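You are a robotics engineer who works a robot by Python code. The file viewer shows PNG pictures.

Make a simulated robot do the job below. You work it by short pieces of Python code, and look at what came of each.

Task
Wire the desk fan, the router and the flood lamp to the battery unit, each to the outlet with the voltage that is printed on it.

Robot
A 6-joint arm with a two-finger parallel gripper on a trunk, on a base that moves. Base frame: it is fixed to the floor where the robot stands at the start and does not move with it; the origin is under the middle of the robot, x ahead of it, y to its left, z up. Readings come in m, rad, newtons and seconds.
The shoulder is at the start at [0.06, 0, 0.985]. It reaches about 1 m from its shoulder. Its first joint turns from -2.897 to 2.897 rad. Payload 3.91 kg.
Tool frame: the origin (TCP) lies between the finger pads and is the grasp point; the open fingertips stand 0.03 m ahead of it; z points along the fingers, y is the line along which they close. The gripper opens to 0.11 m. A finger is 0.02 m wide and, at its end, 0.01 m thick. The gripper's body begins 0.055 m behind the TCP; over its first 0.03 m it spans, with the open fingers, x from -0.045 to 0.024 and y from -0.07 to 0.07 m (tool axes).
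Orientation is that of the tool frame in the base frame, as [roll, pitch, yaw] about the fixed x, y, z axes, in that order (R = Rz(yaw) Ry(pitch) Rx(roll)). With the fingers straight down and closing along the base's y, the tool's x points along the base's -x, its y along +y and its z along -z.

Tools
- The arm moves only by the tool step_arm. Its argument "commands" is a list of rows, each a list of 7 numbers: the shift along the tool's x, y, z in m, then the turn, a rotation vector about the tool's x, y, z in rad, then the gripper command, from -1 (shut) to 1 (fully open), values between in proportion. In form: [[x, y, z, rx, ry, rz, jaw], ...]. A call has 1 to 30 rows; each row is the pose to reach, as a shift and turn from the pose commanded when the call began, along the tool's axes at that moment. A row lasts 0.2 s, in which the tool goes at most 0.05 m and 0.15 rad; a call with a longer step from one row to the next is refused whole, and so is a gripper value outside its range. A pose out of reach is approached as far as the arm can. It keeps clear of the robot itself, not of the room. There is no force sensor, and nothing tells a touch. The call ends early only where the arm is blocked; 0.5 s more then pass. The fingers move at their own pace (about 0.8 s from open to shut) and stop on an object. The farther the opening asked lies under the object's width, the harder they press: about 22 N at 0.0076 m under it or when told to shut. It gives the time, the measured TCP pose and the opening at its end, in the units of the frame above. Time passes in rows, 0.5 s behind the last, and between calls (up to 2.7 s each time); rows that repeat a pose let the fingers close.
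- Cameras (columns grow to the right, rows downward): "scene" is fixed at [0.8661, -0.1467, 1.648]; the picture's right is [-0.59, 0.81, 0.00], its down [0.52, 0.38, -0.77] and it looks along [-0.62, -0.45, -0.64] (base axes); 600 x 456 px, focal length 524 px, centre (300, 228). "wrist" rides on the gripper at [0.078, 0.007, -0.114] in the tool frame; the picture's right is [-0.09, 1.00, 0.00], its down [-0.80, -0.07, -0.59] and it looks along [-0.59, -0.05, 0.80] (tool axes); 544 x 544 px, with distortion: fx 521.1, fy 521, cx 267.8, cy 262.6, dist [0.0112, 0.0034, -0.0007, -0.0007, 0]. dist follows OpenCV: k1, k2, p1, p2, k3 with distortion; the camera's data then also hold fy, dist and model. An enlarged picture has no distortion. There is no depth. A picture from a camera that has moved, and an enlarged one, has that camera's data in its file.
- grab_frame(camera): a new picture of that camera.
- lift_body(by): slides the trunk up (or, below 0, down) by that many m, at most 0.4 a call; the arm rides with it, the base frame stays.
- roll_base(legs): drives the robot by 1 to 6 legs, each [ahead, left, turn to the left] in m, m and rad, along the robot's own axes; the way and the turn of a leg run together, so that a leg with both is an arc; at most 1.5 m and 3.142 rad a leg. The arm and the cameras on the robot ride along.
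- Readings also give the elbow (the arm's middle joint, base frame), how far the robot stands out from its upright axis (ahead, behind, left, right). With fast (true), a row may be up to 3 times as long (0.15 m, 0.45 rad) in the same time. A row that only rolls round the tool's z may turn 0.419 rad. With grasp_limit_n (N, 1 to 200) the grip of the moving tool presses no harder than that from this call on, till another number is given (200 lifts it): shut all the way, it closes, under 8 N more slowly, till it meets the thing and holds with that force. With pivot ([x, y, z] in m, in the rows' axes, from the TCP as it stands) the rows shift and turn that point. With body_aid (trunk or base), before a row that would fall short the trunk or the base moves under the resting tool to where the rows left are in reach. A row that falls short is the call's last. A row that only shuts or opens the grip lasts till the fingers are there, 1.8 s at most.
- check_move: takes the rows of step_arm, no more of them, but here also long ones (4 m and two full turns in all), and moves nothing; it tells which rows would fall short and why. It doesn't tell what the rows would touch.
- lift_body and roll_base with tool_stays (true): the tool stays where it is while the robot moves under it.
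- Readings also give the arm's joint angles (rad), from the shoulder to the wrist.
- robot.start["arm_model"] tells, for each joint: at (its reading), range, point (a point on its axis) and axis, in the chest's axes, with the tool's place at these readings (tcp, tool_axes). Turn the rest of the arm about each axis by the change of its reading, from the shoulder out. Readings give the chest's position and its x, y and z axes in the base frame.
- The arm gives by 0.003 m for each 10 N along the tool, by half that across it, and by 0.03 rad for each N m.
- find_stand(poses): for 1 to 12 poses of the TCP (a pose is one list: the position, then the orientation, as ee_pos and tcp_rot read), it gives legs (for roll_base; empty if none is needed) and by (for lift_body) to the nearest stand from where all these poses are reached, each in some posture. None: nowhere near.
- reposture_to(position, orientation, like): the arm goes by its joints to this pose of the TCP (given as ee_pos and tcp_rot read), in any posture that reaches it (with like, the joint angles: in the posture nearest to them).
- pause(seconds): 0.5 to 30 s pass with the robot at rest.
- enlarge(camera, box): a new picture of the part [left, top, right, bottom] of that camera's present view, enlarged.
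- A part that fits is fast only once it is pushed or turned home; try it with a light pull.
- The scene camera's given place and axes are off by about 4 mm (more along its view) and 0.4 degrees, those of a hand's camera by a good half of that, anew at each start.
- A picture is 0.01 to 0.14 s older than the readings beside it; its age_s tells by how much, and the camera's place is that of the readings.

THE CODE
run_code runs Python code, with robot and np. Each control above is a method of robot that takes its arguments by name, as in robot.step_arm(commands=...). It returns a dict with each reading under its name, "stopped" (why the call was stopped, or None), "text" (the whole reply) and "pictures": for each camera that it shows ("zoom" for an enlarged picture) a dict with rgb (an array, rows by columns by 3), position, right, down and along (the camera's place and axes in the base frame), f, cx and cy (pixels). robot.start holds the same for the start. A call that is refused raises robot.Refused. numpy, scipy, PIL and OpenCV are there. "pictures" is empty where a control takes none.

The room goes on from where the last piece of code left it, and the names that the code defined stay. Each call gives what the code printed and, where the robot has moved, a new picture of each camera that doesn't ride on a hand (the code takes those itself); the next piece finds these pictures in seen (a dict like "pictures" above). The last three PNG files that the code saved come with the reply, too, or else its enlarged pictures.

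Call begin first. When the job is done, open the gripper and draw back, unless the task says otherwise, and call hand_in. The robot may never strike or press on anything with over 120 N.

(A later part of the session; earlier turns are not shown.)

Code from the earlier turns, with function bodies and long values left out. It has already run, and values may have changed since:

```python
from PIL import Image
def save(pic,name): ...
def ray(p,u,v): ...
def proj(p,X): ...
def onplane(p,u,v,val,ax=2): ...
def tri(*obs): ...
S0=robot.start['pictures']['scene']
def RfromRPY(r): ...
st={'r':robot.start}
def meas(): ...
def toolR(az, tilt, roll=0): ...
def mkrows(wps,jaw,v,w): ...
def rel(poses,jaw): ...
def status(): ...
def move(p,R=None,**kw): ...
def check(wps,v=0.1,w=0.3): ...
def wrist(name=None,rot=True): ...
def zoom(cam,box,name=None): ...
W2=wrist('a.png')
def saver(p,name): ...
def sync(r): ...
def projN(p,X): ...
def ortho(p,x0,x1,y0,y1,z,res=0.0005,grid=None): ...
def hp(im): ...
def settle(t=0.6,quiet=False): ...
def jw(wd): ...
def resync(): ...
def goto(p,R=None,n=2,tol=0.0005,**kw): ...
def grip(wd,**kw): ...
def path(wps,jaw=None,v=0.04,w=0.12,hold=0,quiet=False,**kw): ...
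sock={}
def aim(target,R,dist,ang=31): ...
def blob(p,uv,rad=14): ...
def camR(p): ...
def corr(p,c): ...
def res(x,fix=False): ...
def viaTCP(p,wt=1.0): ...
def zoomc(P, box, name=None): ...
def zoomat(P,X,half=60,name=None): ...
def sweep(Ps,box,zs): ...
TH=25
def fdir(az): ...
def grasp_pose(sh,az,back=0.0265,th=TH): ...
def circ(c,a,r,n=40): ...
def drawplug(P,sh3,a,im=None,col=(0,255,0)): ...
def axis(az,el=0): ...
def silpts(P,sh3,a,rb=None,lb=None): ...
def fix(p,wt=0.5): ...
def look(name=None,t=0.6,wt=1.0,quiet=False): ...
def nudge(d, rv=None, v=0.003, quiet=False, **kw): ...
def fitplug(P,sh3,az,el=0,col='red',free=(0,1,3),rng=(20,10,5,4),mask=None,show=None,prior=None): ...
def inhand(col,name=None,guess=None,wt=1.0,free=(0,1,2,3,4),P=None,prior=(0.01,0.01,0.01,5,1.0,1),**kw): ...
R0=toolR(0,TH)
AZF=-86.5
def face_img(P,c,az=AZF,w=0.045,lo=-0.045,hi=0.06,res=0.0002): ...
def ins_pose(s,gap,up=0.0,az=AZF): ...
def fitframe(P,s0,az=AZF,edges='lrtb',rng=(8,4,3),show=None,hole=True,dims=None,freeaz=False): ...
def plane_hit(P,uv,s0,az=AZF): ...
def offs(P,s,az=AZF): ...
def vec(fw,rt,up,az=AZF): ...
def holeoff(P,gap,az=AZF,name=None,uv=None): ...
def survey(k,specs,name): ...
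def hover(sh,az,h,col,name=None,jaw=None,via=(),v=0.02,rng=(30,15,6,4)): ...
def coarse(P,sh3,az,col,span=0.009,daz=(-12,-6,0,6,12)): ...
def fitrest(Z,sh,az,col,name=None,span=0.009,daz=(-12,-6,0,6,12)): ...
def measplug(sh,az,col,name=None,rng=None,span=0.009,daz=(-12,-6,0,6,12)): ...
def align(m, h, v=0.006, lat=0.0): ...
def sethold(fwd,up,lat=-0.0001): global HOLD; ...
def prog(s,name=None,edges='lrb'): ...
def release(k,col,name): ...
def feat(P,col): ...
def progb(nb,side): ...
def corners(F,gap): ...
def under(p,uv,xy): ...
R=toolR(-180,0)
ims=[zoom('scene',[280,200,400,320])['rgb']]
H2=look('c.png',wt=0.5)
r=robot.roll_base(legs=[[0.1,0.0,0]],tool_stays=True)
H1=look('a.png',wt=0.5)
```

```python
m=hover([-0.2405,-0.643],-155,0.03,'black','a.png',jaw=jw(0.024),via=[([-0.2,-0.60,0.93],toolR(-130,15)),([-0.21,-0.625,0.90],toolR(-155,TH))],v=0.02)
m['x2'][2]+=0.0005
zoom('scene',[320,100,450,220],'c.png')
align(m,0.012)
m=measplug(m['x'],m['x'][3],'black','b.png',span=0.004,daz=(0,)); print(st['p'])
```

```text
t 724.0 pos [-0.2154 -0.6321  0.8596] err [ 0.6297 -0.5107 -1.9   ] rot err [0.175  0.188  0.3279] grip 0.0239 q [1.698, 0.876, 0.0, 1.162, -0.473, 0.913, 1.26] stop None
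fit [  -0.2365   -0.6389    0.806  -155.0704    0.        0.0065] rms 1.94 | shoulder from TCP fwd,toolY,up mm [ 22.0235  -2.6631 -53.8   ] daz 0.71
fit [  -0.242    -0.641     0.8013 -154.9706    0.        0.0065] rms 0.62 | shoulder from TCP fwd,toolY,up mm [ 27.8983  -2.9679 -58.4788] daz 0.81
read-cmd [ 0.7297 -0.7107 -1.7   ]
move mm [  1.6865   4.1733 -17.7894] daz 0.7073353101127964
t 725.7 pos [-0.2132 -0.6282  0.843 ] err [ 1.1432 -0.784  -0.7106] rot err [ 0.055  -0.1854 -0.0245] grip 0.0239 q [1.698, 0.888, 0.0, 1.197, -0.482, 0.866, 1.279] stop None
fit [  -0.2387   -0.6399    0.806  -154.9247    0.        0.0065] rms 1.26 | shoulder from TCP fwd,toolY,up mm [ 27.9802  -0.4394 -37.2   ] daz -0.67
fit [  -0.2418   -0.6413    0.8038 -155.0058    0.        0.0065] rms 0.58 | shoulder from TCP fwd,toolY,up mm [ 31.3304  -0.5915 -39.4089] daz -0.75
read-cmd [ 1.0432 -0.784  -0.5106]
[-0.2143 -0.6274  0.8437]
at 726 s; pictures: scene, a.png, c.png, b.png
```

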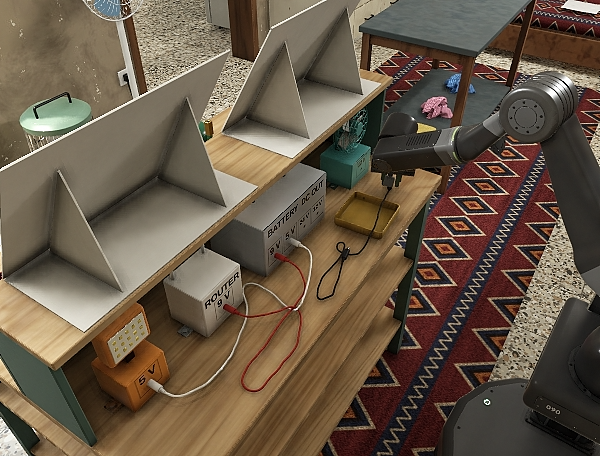

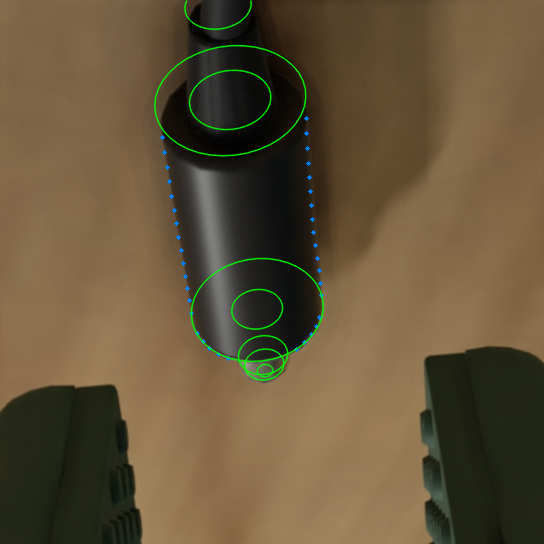

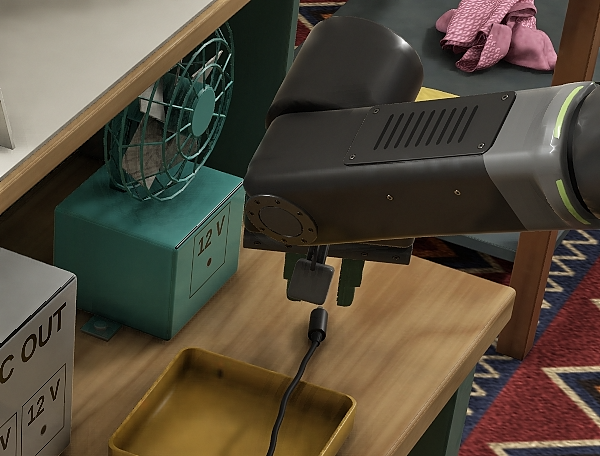

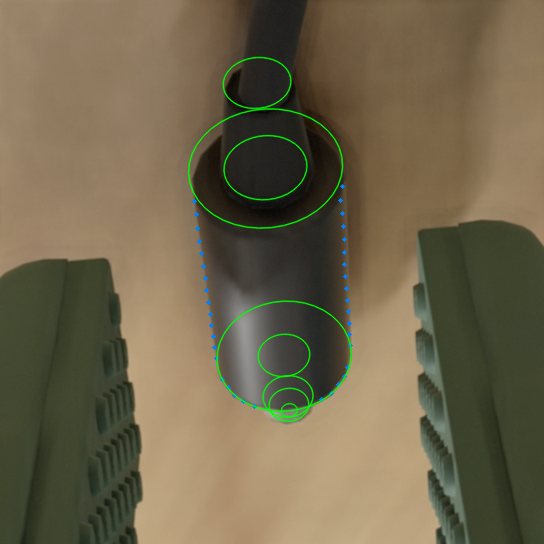

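```python
nudge(fdir(-155)*0.0022+m['Rt'][:,1]*(-0.0002)+np.array([0,0,-0.0124]),v=0.003)
m=measplug(m['x'],m['x'][3],'black','a.png',span=0.003,daz=(0,))
```

```text
t 727.7 pos [-0.2158 -0.6281  0.8318] err [0.6238 0.0656 0.4895] rot err [ 0.0608 -0.0554 -0.0532] grip 0.0243 q [1.703, 0.906, 0.0, 1.206, -0.494, 0.843, 1.292] stop None
fit [  -0.2401   -0.6408    0.806  -155.0501    0.        0.0065] rms 0.83 | shoulder from TCP fwd,toolY,up mm [ 27.4126   0.8835 -25.8   ] daz -0.64
fit [  -0.2419   -0.6415    0.8049 -155.0934    0.        0.0065] rms 0.61 | shoulder from TCP fwd,toolY,up mm [ 29.3141   0.8105 -26.9104] daz -0.68
read-cmd [0.6238 0.0656 0.4895]
at 728 s; pictures: scene, a.png
```

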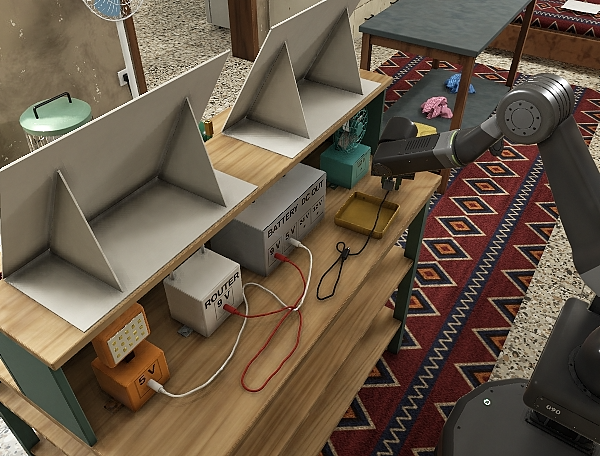

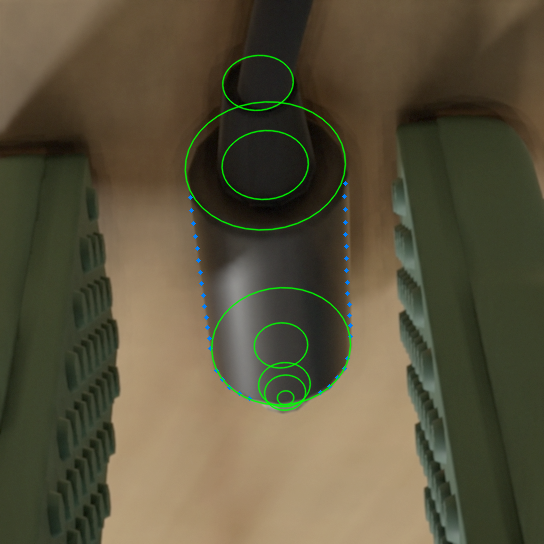

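```python
print('hub',tri((S0,359,129),(W2,207,331)))
grip(0)
nudge([0,0.003,0.04],v=0.008)
HOLD=(R0.T@np.array([0.0275,0,-0.0257])+np.array([0,-0.0005,0]),R0.T@np.array([1.,0,0]))
h2,P,Z=inhand('black','a.png',free=(0,1),prior=None,rng=(8,5,4))
p1,R1=ins_pose(sock['fan'],0.03,0.055); print(p1)
path([(p1,R1)],v=0.01,w=0.08)
F=look('b.png')
```

```text
hub (array([-0.2049, -0.7395,  0.9597]), array([0.0038, 0.0038]))
t 729.1 pos [-0.2155 -0.6285  0.8318] err [ 0.9238 -0.3344  0.4895] rot err [ 0.1105 -0.1587 -0.0531] grip 0.0118 q [1.702, 0.906, 0.0, 1.203, -0.49, 0.845, 1.29] stop None
t 730.6 pos [-0.2157 -0.6246  0.8701] err [ 0.7238  0.5656 -1.2105] rot err [ 0.0859 -0.1069  0.176 ] grip 0.0118 q [1.702, 0.85, 0.0, 1.183, -0.461, 0.916, 1.244] stop None
fit [  -0.2409   -0.6362    0.8441 -154.2643   -0.1909    0.0065] rms 2.35 | shoulder from TCP fwd,toolY,up mm [ 27.5401  -0.6622 -25.7917] daz -0.05
[-0.2116 -0.6499  0.9207]
t 734.6 pos [-0.2099 -0.6505  0.9215] err [ 1.6912 -0.6056  0.8   ] rot err [-0.1578  0.0728  0.1972] grip 0.0118 q [1.826, 0.782, 0.0, 1.038, 0.166, 0.906, -0.391] stop None
t 735.2 pos [-0.2097 -0.6504  0.9214] err [ 1.8912 -0.5056  0.7   ] rot err [0.0138 0.0837 0.1973] grip 0.0118 q [1.826, 0.782, 0.0, 1.04, 0.166, 0.906, -0.389] stop None
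at 735 s; pictures: scene, a.png, b.png
```

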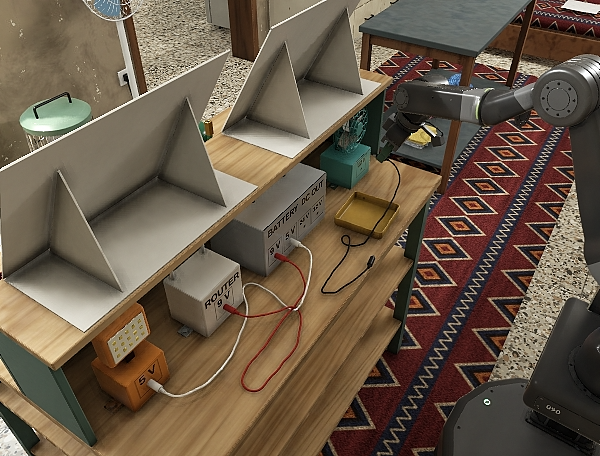

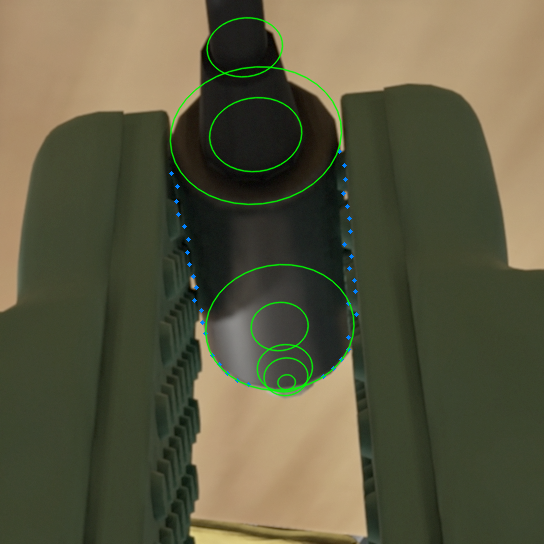

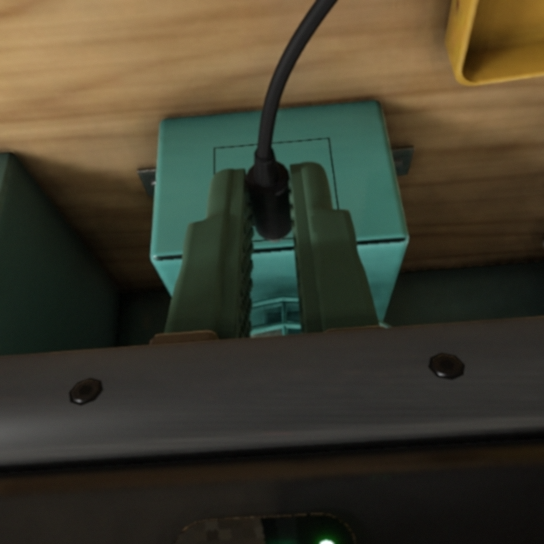

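```python
zoom('scene',[310,215,410,305],'c.png')
sethold(0.0277,-0.0257,-0.0003)
s_,_=fitframe(F,sock['fan'],show='a.png',edges='lrb',hole=False,rng=(5,3,3)); o=offs(F,s_); offs(F,sock['fan']);
```

```text
frame [-207.0716 -715.9529  842.243   -86.5019    0.643 ] n 27.0 hole None rms 0.07
hole from tip: fwd,right,up mm [ 31.2982   1.1618 -55.0461]
hole from tip: fwd,right,up mm [ 32.087    2.1401 -57.2891]
at 735 s; pictures: c.png, a.png
```

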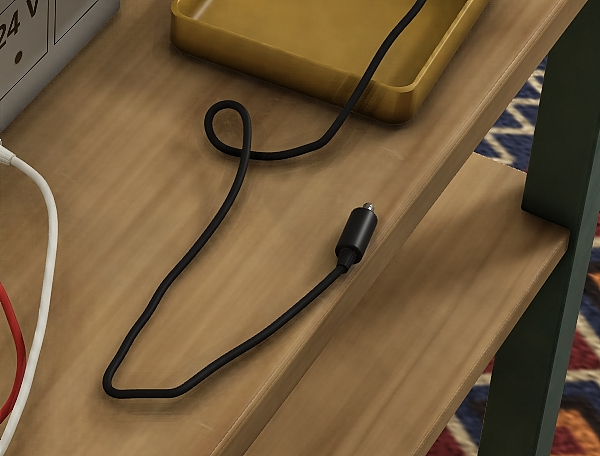

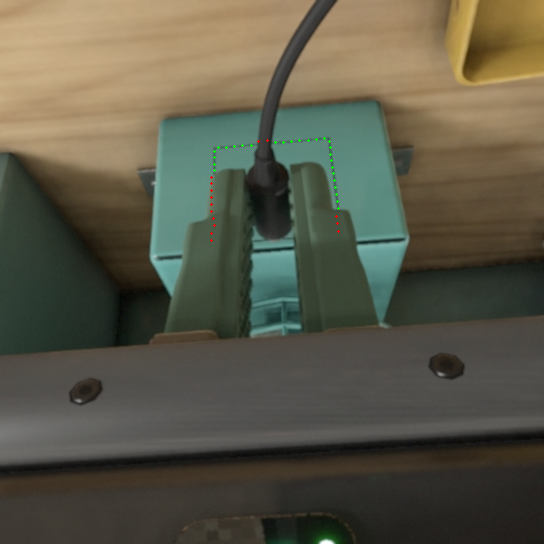

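```python
nudge(vec(o[0]-0.016,o[1],o[2]),v=0.004)
F=look(); offs(F,s_); offs(F,sock['fan']); o=holeoff(F,0.0165,name='a.png')
nudge(vec(0.006,o[1],o[2]),v=0.002)
F=look(); offs(F,s_); o=holeoff(F,0.0105,name='b.png')
zoom('scene',[310,215,410,305],'c.png');
```

```text
t 738.7 pos [-0.2103 -0.6653  0.8657] err [ 1.5168 -0.065   0.0461] rot err [0.0711 0.0873 0.0828] grip 0.0118 q [1.82, 0.873, 0.0, 1.04, 0.176, 0.817, -0.403] stop None
t 739.3 pos [-0.2098 -0.6651  0.8658] err [2.0168 0.135  0.1461] rot err [0.0743 0.0355 0.107 ] grip 0.0118 q [1.82, 0.871, 0.0, 1.042, 0.176, 0.815, -0.403] stop None
hole from tip: fwd,right,up mm [16.6563  0.1322  0.5885]
hole from tip: fwd,right,up mm [17.4451  1.1106 -1.6545]
hole at [-0.2062 -0.7157  0.842 ]
hole from tip: fwd,right,up mm [16.5   -0.766  0.35 ]
t 740.4 pos [-0.2084 -0.6709  0.8648] err [ 2.2859  0.277  -1.2039] rot err [0.1282 0.0909 0.0828] grip 0.0118 q [1.815, 0.881, 0.0, 1.021, 0.171, 0.824, -0.394] stop None
t 741.0 pos [-0.2084 -0.6713  0.8645] err [ 2.2859 -0.123  -1.5039] rot err [0.0171 0.0319 0.0497] grip 0.0118 q [1.815, 0.883, 0.0, 1.021, 0.171, 0.826, -0.394] stop None
hole from tip: fwd,right,up mm [10.3585  1.1169  1.8543]
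hole at [-0.2063 -0.716   0.8404]
hole from tip: fwd,right,up mm [10.5     0.3183  0.0383]
at 741 s; pictures: scene, a.png, b.png, c.png
```

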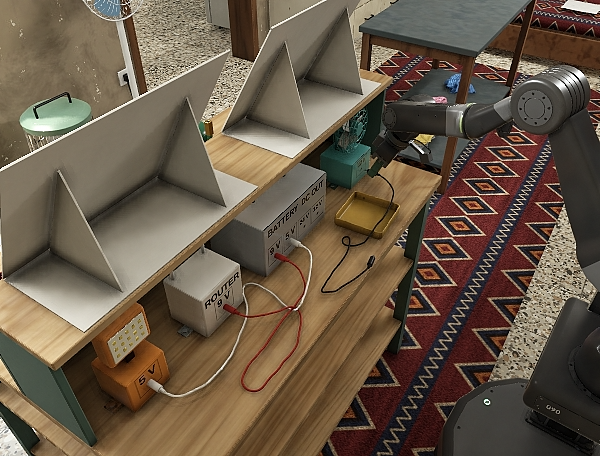

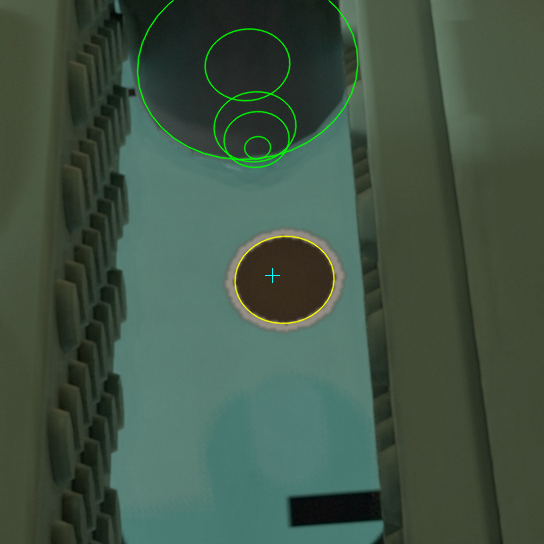

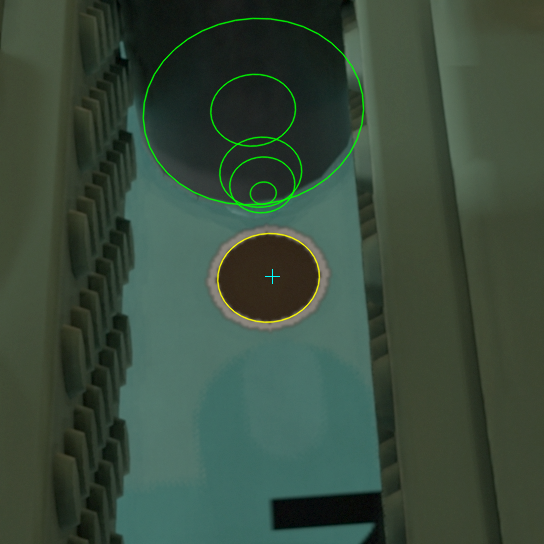

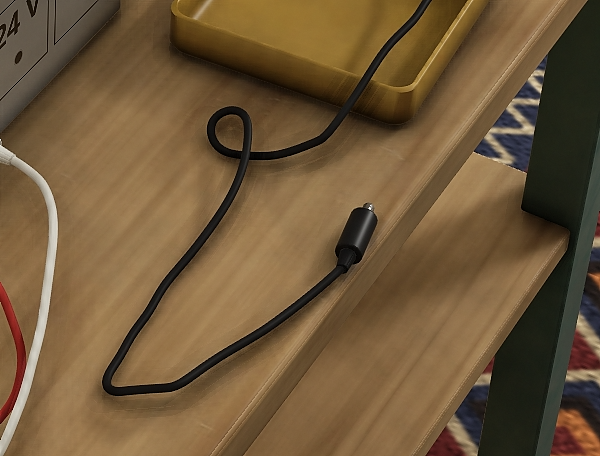

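```python
ims=[]
for d,v_ in ((vec(0.005,0,0),0.002),(vec(0.008,0,0),0.0015),(vec(0.004,0,0),0.001)):
    nudge(d,v=v_,quiet=True); ims.append(prog(s_)[80:400])
Image.fromarray(np.hstack(ims)).save('a.png')
```

```text
read-cmd fwd 0.7 hole from tip: fwd,right,up mm [4.9439 1.1844 0.2539]
  read-cmd fwd -0.3 hole from tip: fwd,right,up mm [-2.0275  0.0158  0.7564]
  read-cmd fwd -1.5 hole from tip: fwd,right,up mm [-4.6646  0.1939  1.1963]
at 746 s; pictures: scene, a.png
```

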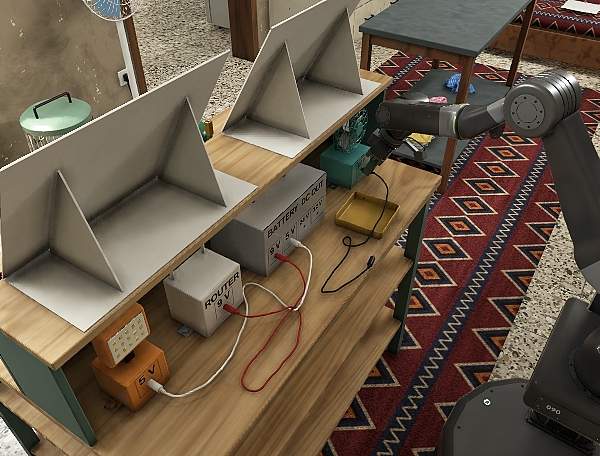

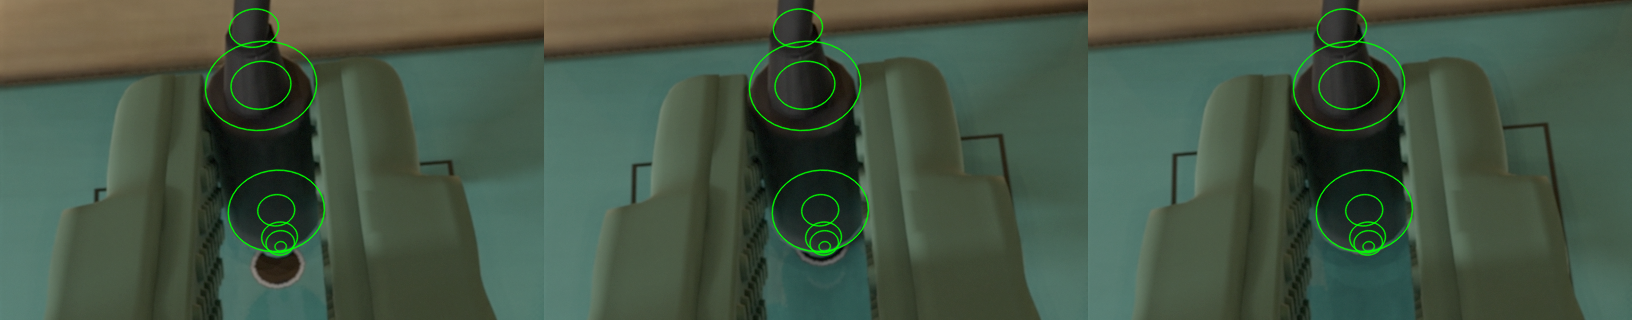

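```python
ims=[]
for i in range(3):
    nudge(vec(0.0025,0,0),v=0.001,quiet=True); ims.append(prog(s_)[80:400])
Image.fromarray(np.hstack(ims)).save('a.png')
```

```text
read-cmd fwd -1.2 hole from tip: fwd,right,up mm [-7.4408 -0.3536  1.896 ]
  read-cmd fwd -1.9 hole from tip: fwd,right,up mm [-9.2802 -0.164   1.1619]
  read-cmd fwd -4.0 hole from tip: fwd,right,up mm [-9.5241  0.9609  1.0325]
at 750 s; pictures: scene, a.png
```

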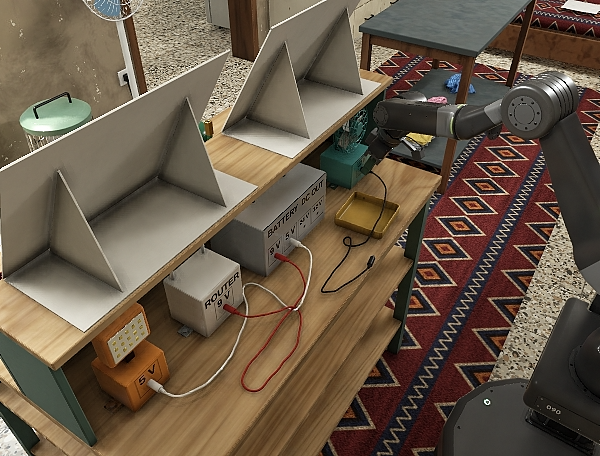

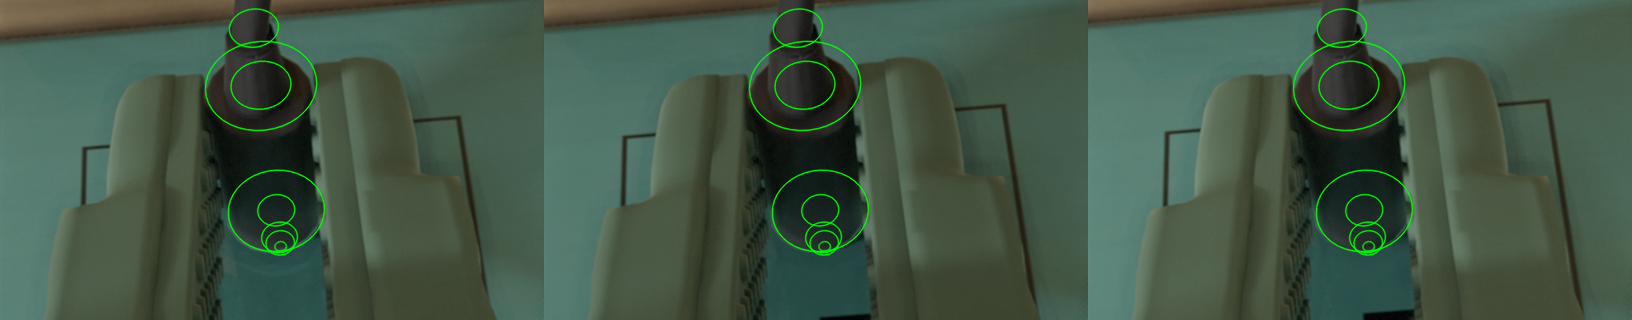

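```python
ims=[]
nudge(vec(0.002,0,0),v=0.001,quiet=True); ims.append(prog(s_)[80:400])
nudge(vec(-0.0055,0,0),v=0.002,quiet=True)
nudge(vec(-0.0015,0,0),v=0.001,quiet=True); ims.append(prog(s_)[80:400])
nudge(vec(0.003,0,0),v=0.001,quiet=True); ims.append(prog(s_)[80:400])
Image.fromarray(np.hstack(ims)).save('a.png')
def release(k,col,name):
    grip(0.028)
    nudge(vec(-0.012,0,0.03),v=0.006,quiet=True)
    nudge(vec(-0.03,0,0.01),v=0.015,jaw=jw(0.09),quiet=True)
    seat(k,col,name)
def seat(k,col,name=None):
    G=look(quiet=True); ZG=zoomat(G,sock[k]+vec(-0.012,0,0),55)
    sg,_=fitframe(G,sock[k],hole=False,edges='lrb'); sg,_=fitframe(G,sg,hole=False,rng=(3,3))
    x,im=fitplug(ZG,sg,AZF,free=(0,1,3),col=col,rng=(12,6,4))
    print(k,'shoulder gap mm',(sg-x[:3])@fdir(AZF)*1000)
    if name: Image.fromarray(np.hstack([G['rgb'],im])).save(name)
    return G,im
release('fan','black','b.png')
```

```text
read-cmd fwd -5.8 hole from tip: fwd,right,up mm [-9.5698  0.989   1.0362]
  read-cmd fwd 0.7 hole from tip: fwd,right,up mm [-9.632   0.8328  0.851 ]
  read-cmd fwd -2.2 hole from tip: fwd,right,up mm [-9.5144  1.0123  0.9603]
t 755.7 pos [-0.2092 -0.6932  0.8659] err [ 0.1123  0.4351 -0.1039] rot err [-0.0935 -0.0366  0.1357] grip 0.0277 q [1.806, 0.925, 0.0, 0.935, 0.164, 0.866, -0.377] stop None
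frame [-206.5783 -715.8886  841.8793  -86.5736    0.6246] n 39.0 hole None rms 0.15
frame [-206.56   -716.1306  841.5592  -86.5689    0.6276] n 53.0 hole None rms 0.18
fit [ -0.2059  -0.7164   0.8416 -84.4381   0.       0.0065] rms 1.74 | shoulder from TCP fwd,toolY,up mm [ 64.572    0.0418 -64.2408] daz 1.32
fan shoulder gap mm -0.3245384830209286
at 759 s; pictures: scene, a.png, b.png
```

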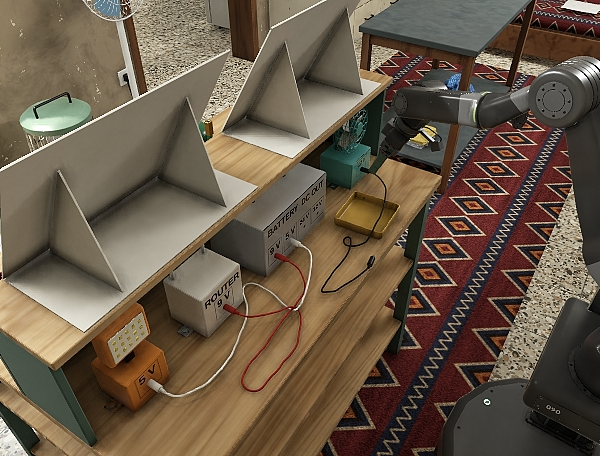

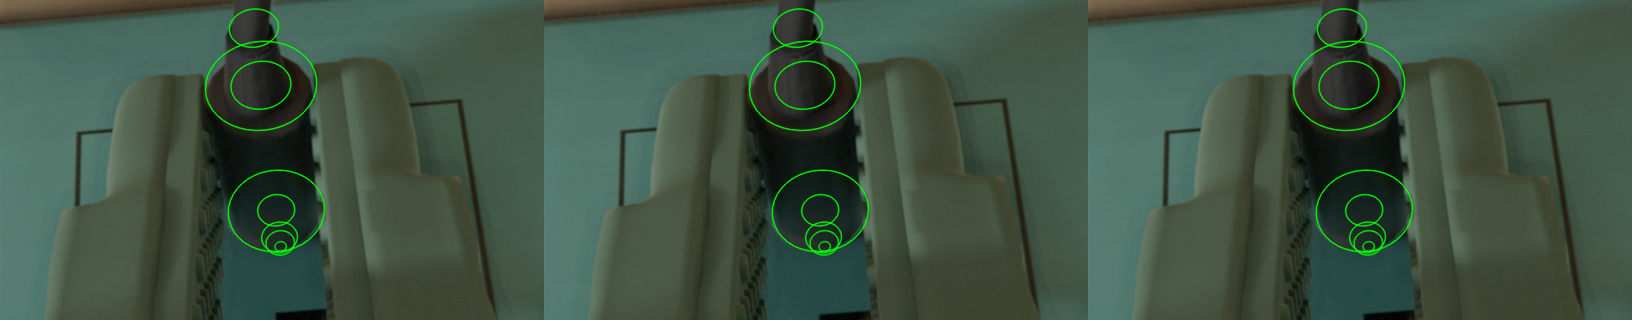

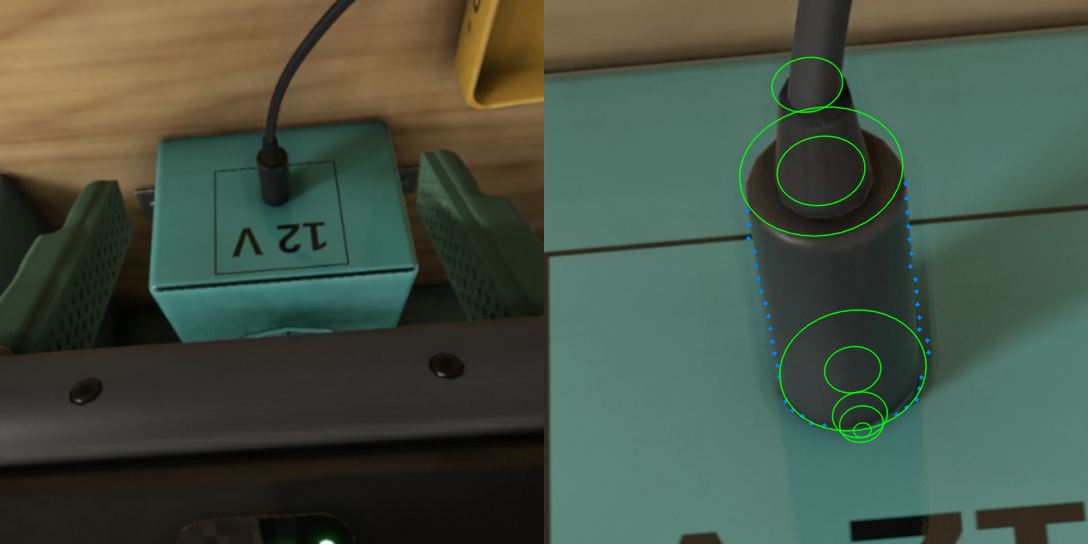

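```python
nudge(vec(-0.05,0,0.05),v=0.02,quiet=True)
move([0.07,-0.50,0.96],toolR(AZF,0),jaw=1.0)
H2=look('b.png',wt=0.5)
Image.fromarray(ortho(H2,-0.06,0.22,-0.68,-0.48,0.806,res=0.0004,grid=0.02)).save('a.png')
```

```text
t 763.0 pos [ 0.0695 -0.5004  0.9583] err [-0.5 -0.4 -1.7] rot err [-0.12    0.084   0.1212] grip 0.1097 q [1.304, 0.527, 0.0, 1.325, 0.0, 1.286, 0.206] stop None
t 763.6 pos [ 0.0694 -0.5005  0.9584] err [-0.6 -0.5 -1.6] rot err [-0.12    0.084   0.1212] grip 0.1097 q [1.304, 0.527, 0.0, 1.325, 0.0, 1.286, 0.206] stop None
at 764 s; pictures: scene, b.png, a.png
```

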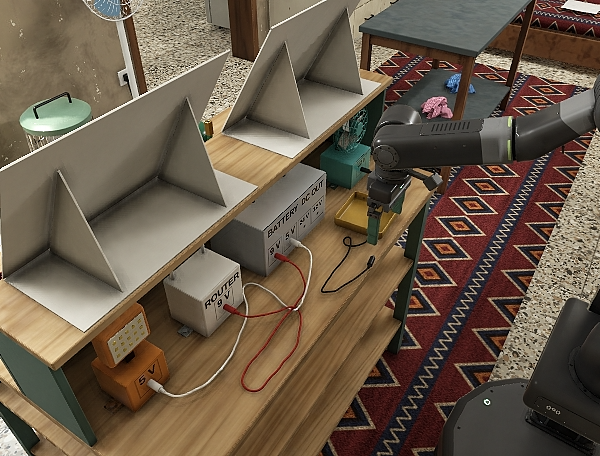

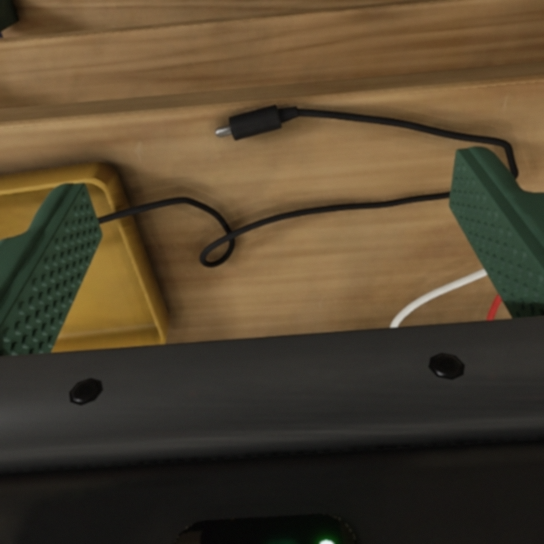

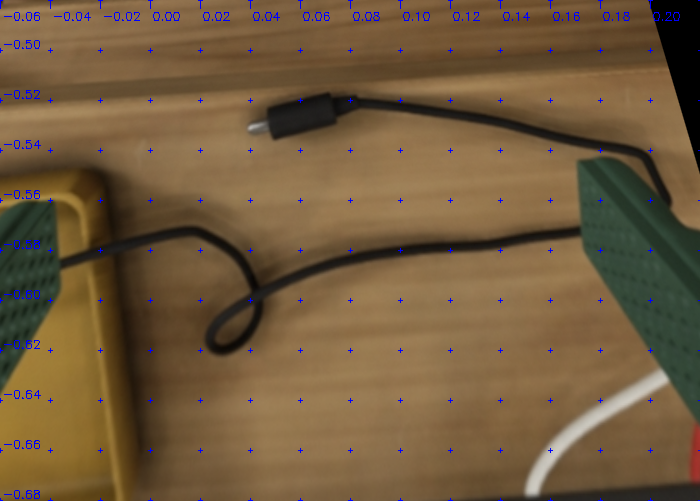

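```python
m=hover([0.0483,-0.5295],-167,0.03,'black','a.png',jaw=jw(0.026),via=[([0.07,-0.51,0.93],toolR(-130,15)),([0.075,-0.523,0.90],toolR(-167,TH))],v=0.02)
m['x2'][2]+=0.0005
align(m,0.013)
m=measplug(m['x'],m['x'][3],'black','b.png',span=0.004,daz=(0,)); print(st['p'])
```

```text
t 767.0 pos [ 0.0769 -0.5217  0.8616] err [2.292  1.7263 0.1   ] rot err [ 0.073  -0.1791 -0.0082] grip 0.0263 q [1.154, 0.721, 0.0, 1.468, -0.485, 1.093, 2.021] stop None
fit [   0.0499   -0.5281    0.806  -165.6541    0.        0.0065] rms 0.41 | shoulder from TCP fwd,toolY,up mm [ 27.5605  -0.1572 -55.9   ] daz 1.01
fit [   0.0495   -0.5282    0.8057 -165.6362    0.        0.0065] rms 0.37 | shoulder from TCP fwd,toolY,up mm [ 27.9812  -0.1633 -56.2165] daz 1.03
read-cmd [2.192  1.5263 0.4   ]
move mm [  0.1024   0.6472 -16.7082] daz 1.0077210598427087
t 768.8 pos [ 0.0764 -0.5216  0.8446] err [ 1.6896  1.1791 -0.1918] rot err [ 0.0988 -0.0539  0.1058] grip 0.0263 q [1.155, 0.742, 0.0, 1.487, -0.501, 1.049, 2.028] stop None
fit [   0.0496   -0.5279    0.806  -165.6502    0.        0.0065] rms 0.45 | shoulder from TCP fwd,toolY,up mm [ 27.6236  -0.3649 -38.7   ] daz 0.41
fit [   0.0491   -0.528     0.8057 -165.6978    0.        0.0065] rms 0.47 | shoulder from TCP fwd,toolY,up mm [ 28.1216  -0.3894 -39.0477] daz 0.37
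read-cmd [ 1.7896  1.1791 -0.0918]
[ 0.0747 -0.5228  0.8448]
at 769 s; pictures: scene, a.png, b.png
```

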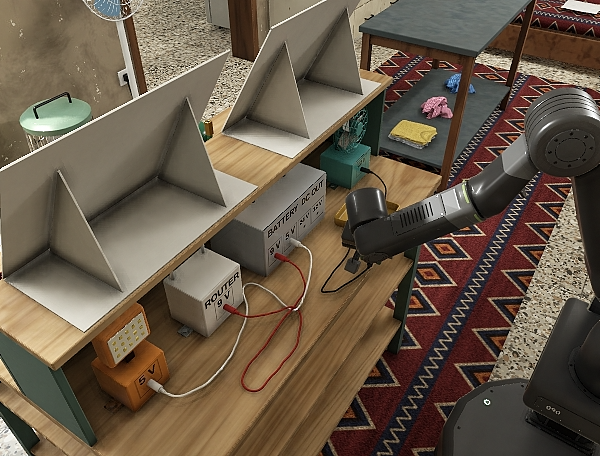

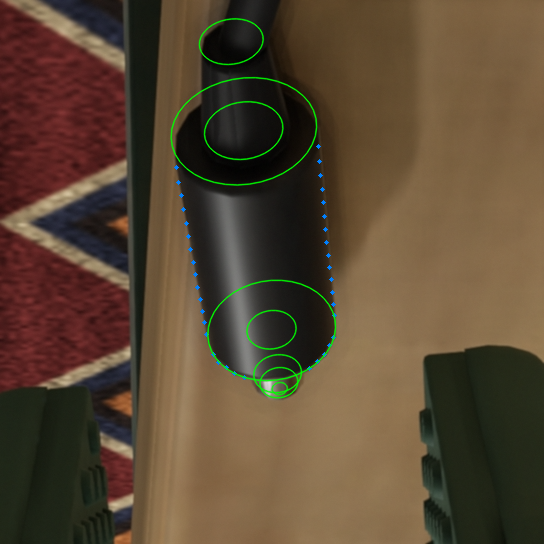

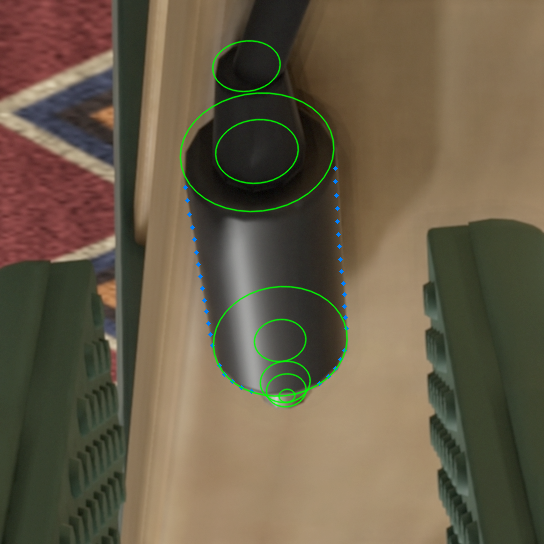

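```python
nudge(m['Rt'][:,1]*(0.0007)+np.array([0,0,-0.0129]),v=0.003)
m=measplug(m['x'],m['x'][3],'black','a.png',span=0.003,daz=(0,))
grip(0)
nudge([0,-0.01,0.04],v=0.008)
HOLD=(R0.T@np.array([0.0275,0,-0.0257])+np.array([0,-0.0005,0]),R0.T@np.array([1.,0,0]))
h2,P,Z=inhand('black','b.png',free=(0,1),prior=None,rng=(12,6,4))
```

```text
t 770.9 pos [ 0.0745 -0.5241  0.8312] err [-0.3811 -0.6421 -0.6908] rot err [ 0.0988 -0.0539  0.1058] grip 0.0264 q [1.159, 0.763, 0.0, 1.496, -0.51, 1.023, 2.042] stop None
fit [   0.0494   -0.5294    0.806  -165.6898    0.        0.0065] rms 0.59 | shoulder from TCP fwd,toolY,up mm [ 25.7041  -1.047  -25.2   ] daz -0.08
fit [   0.0486   -0.5296    0.8055 -165.6952    0.        0.0065] rms 0.52 | shoulder from TCP fwd,toolY,up mm [ 26.5479  -1.0798 -25.6905] daz -0.09
read-cmd [-0.2811 -0.6421 -0.6908]
t 772.2 pos [ 0.0745 -0.5239  0.8312] err [-0.3811 -0.4421 -0.6908] rot err [-0.1121 -0.1068  0.207 ] grip 0.0117 q [1.159, 0.763, 0.0, 1.496, -0.51, 1.021, 2.044] stop None
t 773.8 pos [ 0.0761 -0.5342  0.8719] err [ 1.2189 -0.7421  0.0092] rot err [ 0.0026 -0.1371  0.1587] grip 0.0117 q [1.164, 0.723, 0.0, 1.424, -0.482, 1.119, 1.977] stop None
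fit [   0.05     -0.5397    0.8461 -165.8909    0.0383    0.0065] rms 2.63 | shoulder from TCP fwd,toolY,up mm [ 26.7593  -0.8166 -25.6819] daz -0.07
at 774 s; pictures: scene, a.png, b.png
```

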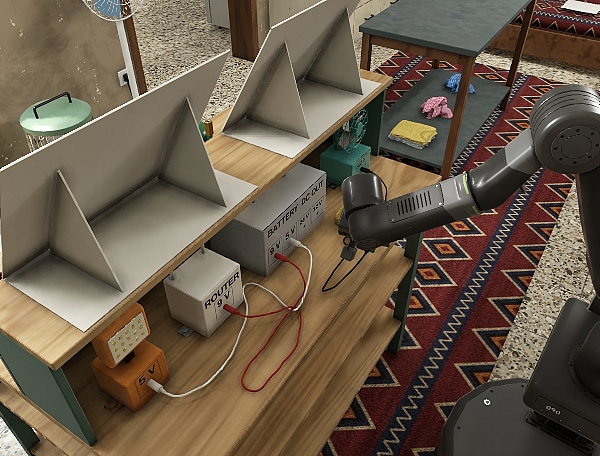

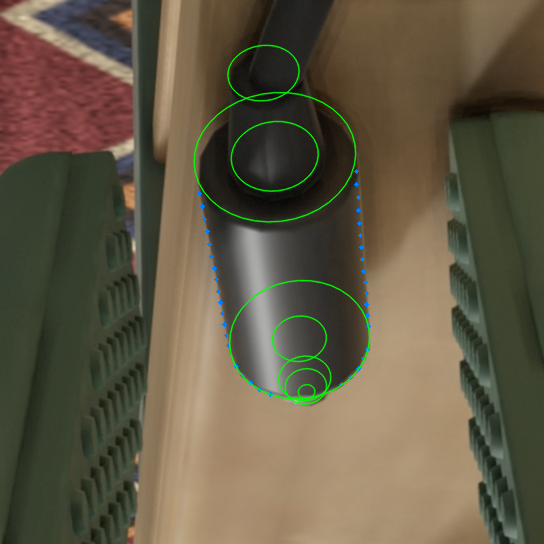

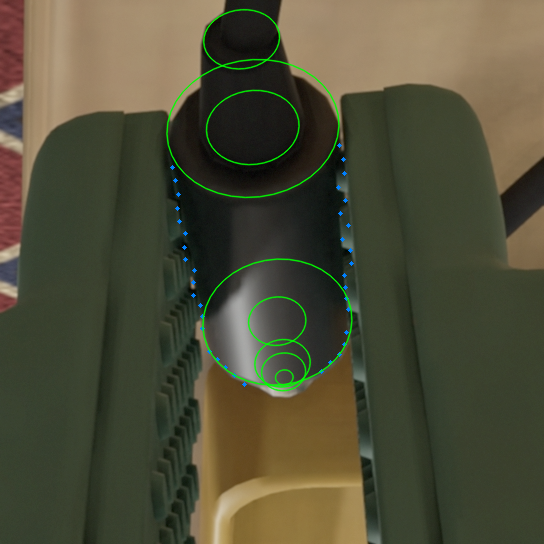

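```python
sethold(0.0268,-0.0254,-0.0003)
p1,R1=ins_pose(sock['b12'],0.035,0.025); print(p1)
path([([0.06,-0.57,0.90],toolR(-130,TH)),([0.03,-0.61,0.90],R1),(p1,R1)],v=0.01,w=0.08)
F=look('b.png')
s24,_=fitframe(F,sock['b24'],show='a.png',freeaz=True); s_=s24+vec(0,0.060,0.0005); o=offs(F,s_)
zoom('scene',[280,160,430,320],'c.png');
```

```text
[ 0.018  -0.6374  0.8893]
t 779.2 pos [ 0.0183 -0.6375  0.8879] err [ 0.2854 -0.123  -1.4088] rot err [-0.0331 -0.0849  0.0453] grip 0.0117 q [1.428, 0.719, 0.0, 1.299, -0.056, 0.689, 0.12] stop None
t 779.8 pos [ 0.0182 -0.6372  0.8882] err [ 0.1854  0.177  -1.1088] rot err [-0.0363 -0.0331  0.0211] grip 0.0117 q [1.428, 0.717, 0.0, 1.299, -0.056, 0.688, 0.12] stop None
frame [  82.1527 -700.333   839.871   -86.451     0.5906] n 51.0 hole [421.5747 217.7221  16.      13.    ] rms 0.21
hole from tip: fwd,right,up mm [ 33.5035  -0.2542 -24.0512]
at 780 s; pictures: scene, b.png, a.png, c.png
```

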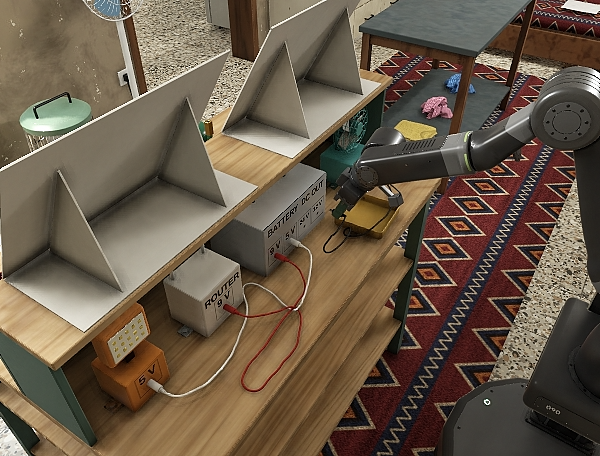

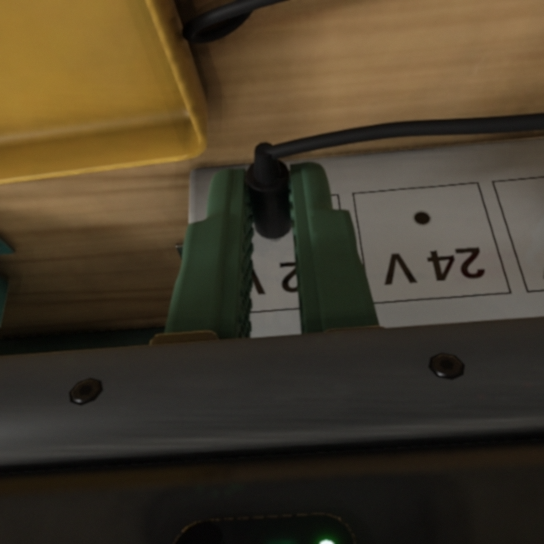

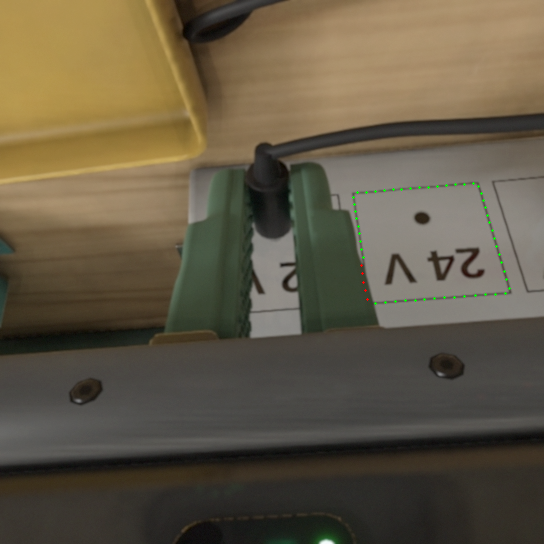

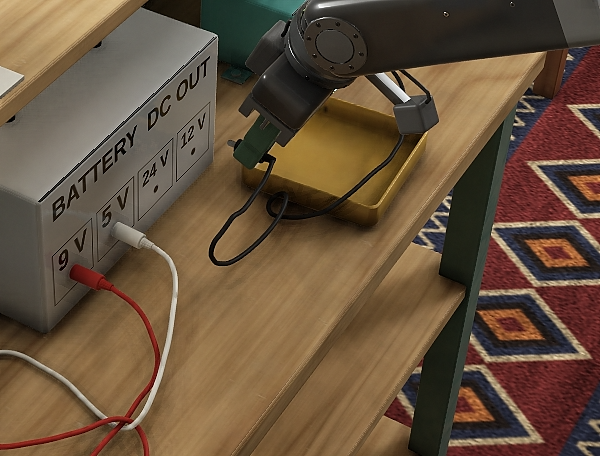

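```python
nudge(vec(o[0]-0.016,o[1],o[2]),v=0.005)
F=look(); s24,_=fitframe(F,sock['b24'],edges='lrb'); o1=offs(F,s24+vec(0,0.060,0.0005)); o=holeoff(F,0.5*(0.016+o1[0]),name='a.png')
nudge(vec(o[0]-0.011,o[1],o[2]),v=0.002)
F=look(); s24,_=fitframe(F,sock['b24'],edges='lrb'); o1=offs(F,s24+vec(0,0.060,0.0005)); o=holeoff(F,0.5*(0.011+o1[0]),name='b.png')
prog(s_,'c.png');
```

```text
t 781.4 pos [ 0.0204 -0.6549  0.8642] err [ 1.0631 -0.0677 -1.0576] rot err [-0.0363 -0.0331  0.0211] grip 0.0117 q [1.429, 0.784, 0.0, 1.257, -0.058, 0.663, 0.12] stop None
t 782.0 pos [ 0.0204 -0.6547  0.8645] err [ 1.0631  0.1323 -0.7576] rot err [-0.0331 -0.0849  0.0453] grip 0.0117 q [1.429, 0.784, 0.0, 1.258, -0.058, 0.663, 0.12] stop None
frame [  82.7805 -699.5099  840.8598  -86.5956    0.5534] n 35.0 hole [441.2513 246.4981  19.      16.    ] rms 0.25
hole from tip: fwd,right,up mm [15.1185  0.2321  0.6379]
hole at [ 0.0229 -0.7036  0.8411]
hole from tip: fwd,right,up mm [15.5592  0.2041  0.3748]
t 782.9 pos [ 0.0196 -0.6597  0.8631] err [ 0.1884 -0.3045 -2.5324] rot err [-0.0331 -0.0849  0.0453] grip 0.0117 q [1.431, 0.791, 0.0, 1.241, -0.054, 0.674, 0.117] stop None
t 783.5 pos [ 0.0196 -0.6596  0.8631] err [ 0.1884 -0.2045 -2.5324] rot err [-0.0331 -0.0849  0.0453] grip 0.0117 q [1.431, 0.791, 0.0, 1.241, -0.056, 0.672, 0.117] stop None
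frame [  82.5218 -700.156   838.9047  -86.5315    0.5082] n 38.0 hole [445.8428 239.183   19.      15.    ] rms 0.25
hole from tip: fwd,right,up mm [10.9056 -0.5678  0.0828]
hole at [ 0.0227 -0.7039  0.8394]
hole from tip: fwd,right,up mm [10.9528 -0.6654  0.0817]
  read-cmd fwd 0.2 hole from tip: fwd,right,up mm [11.0597 -0.1886  1.0491]
at 784 s; pictures: scene, a.png, b.png, c.png
```

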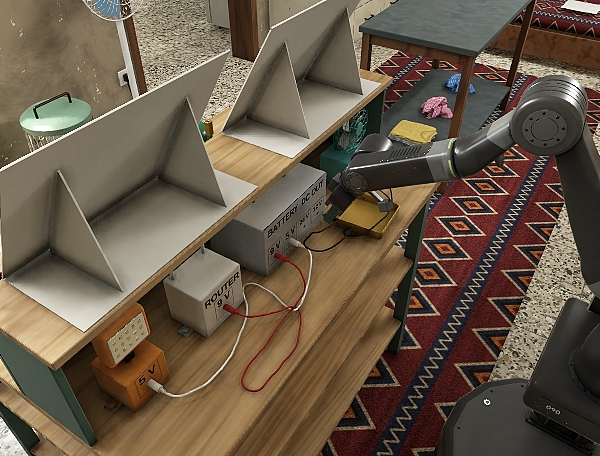

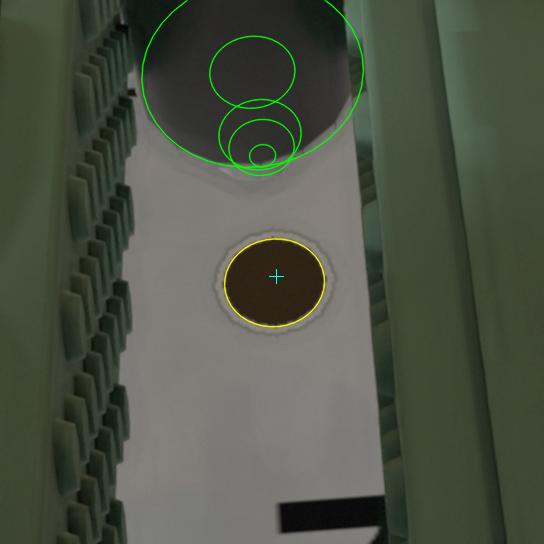

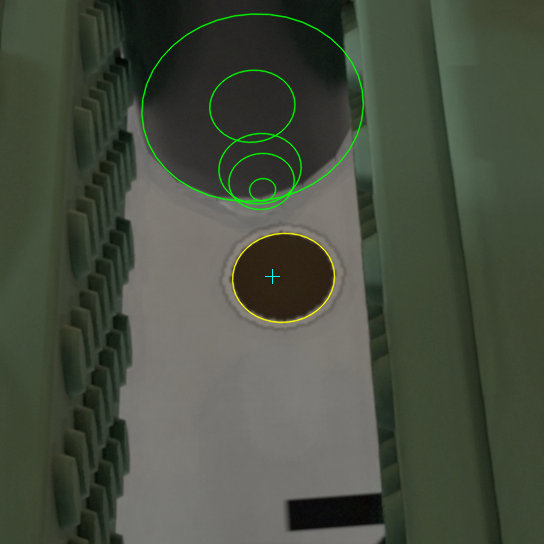

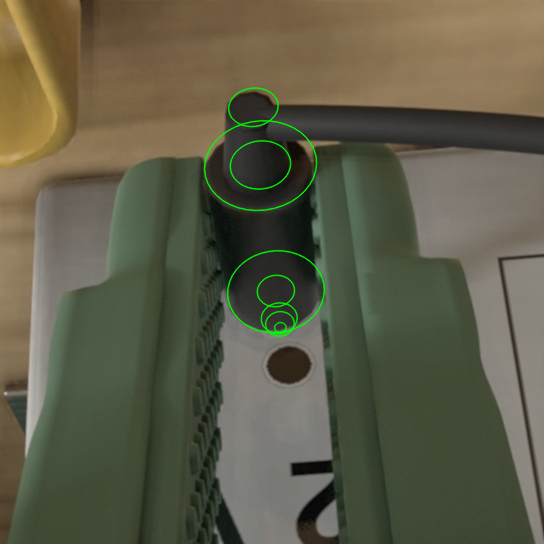

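```python
def progb():
    F=look(quiet=True); s24,_=fitframe(F,sock['b24'],edges='lrb'); 
    pt,Rt=F['tcp']; print('  read-cmd fwd %.1f'%((pt-st['p'])@fdir(AZF)*1000),end=' '); o=offs(F,s24+vec(0,0.060,0.0005))
    Z=zoomat(F,pt+Rt@(HOLD[0]-0.004*HOLD[1]),110)
    im=np.clip(255*(Z['rgb']/255.)**0.7,0,255).astype(np.uint8); drawplug(Z,pt+Rt@HOLD[0],Rt@HOLD[1],im)
    return im[80:400]
ims=[]
for d,v_ in ((vec(0.005,-0.0007,-0.0001),0.002),(vec(0.008,0,0),0.0015),(vec(0.004,0,0),0.001)):
    nudge(d,v=v_,quiet=True); ims.append(progb())
Image.fromarray(np.hstack(ims)).save('a.png')
```

```text
frame [  82.5374 -700.2056  839.9498  -86.4882    0.6141] n 38.0 hole [444.3409 232.2974  20.      16.    ] rms 0.37
  read-cmd fwd 0.1 hole from tip: fwd,right,up mm [6.0489 1.0231 0.1279]
frame [  82.7137 -700.2239  840.5766  -86.517     0.5555] n 29.0 hole [451.5316 220.7174  20.      16.    ] rms 0.31
  read-cmd fwd 0.0 hole from tip: fwd,right,up mm [-1.7597  0.366   0.3215]
frame [  82.4173 -700.1031  840.403   -86.5181    0.5387] n 28.0 hole [453.5004 216.1194  20.      17.    ] rms 0.64
  read-cmd fwd -1.2 hole from tip: fwd,right,up mm [-4.5674  0.3836  0.3144]
at 790 s; pictures: scene, a.png
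```

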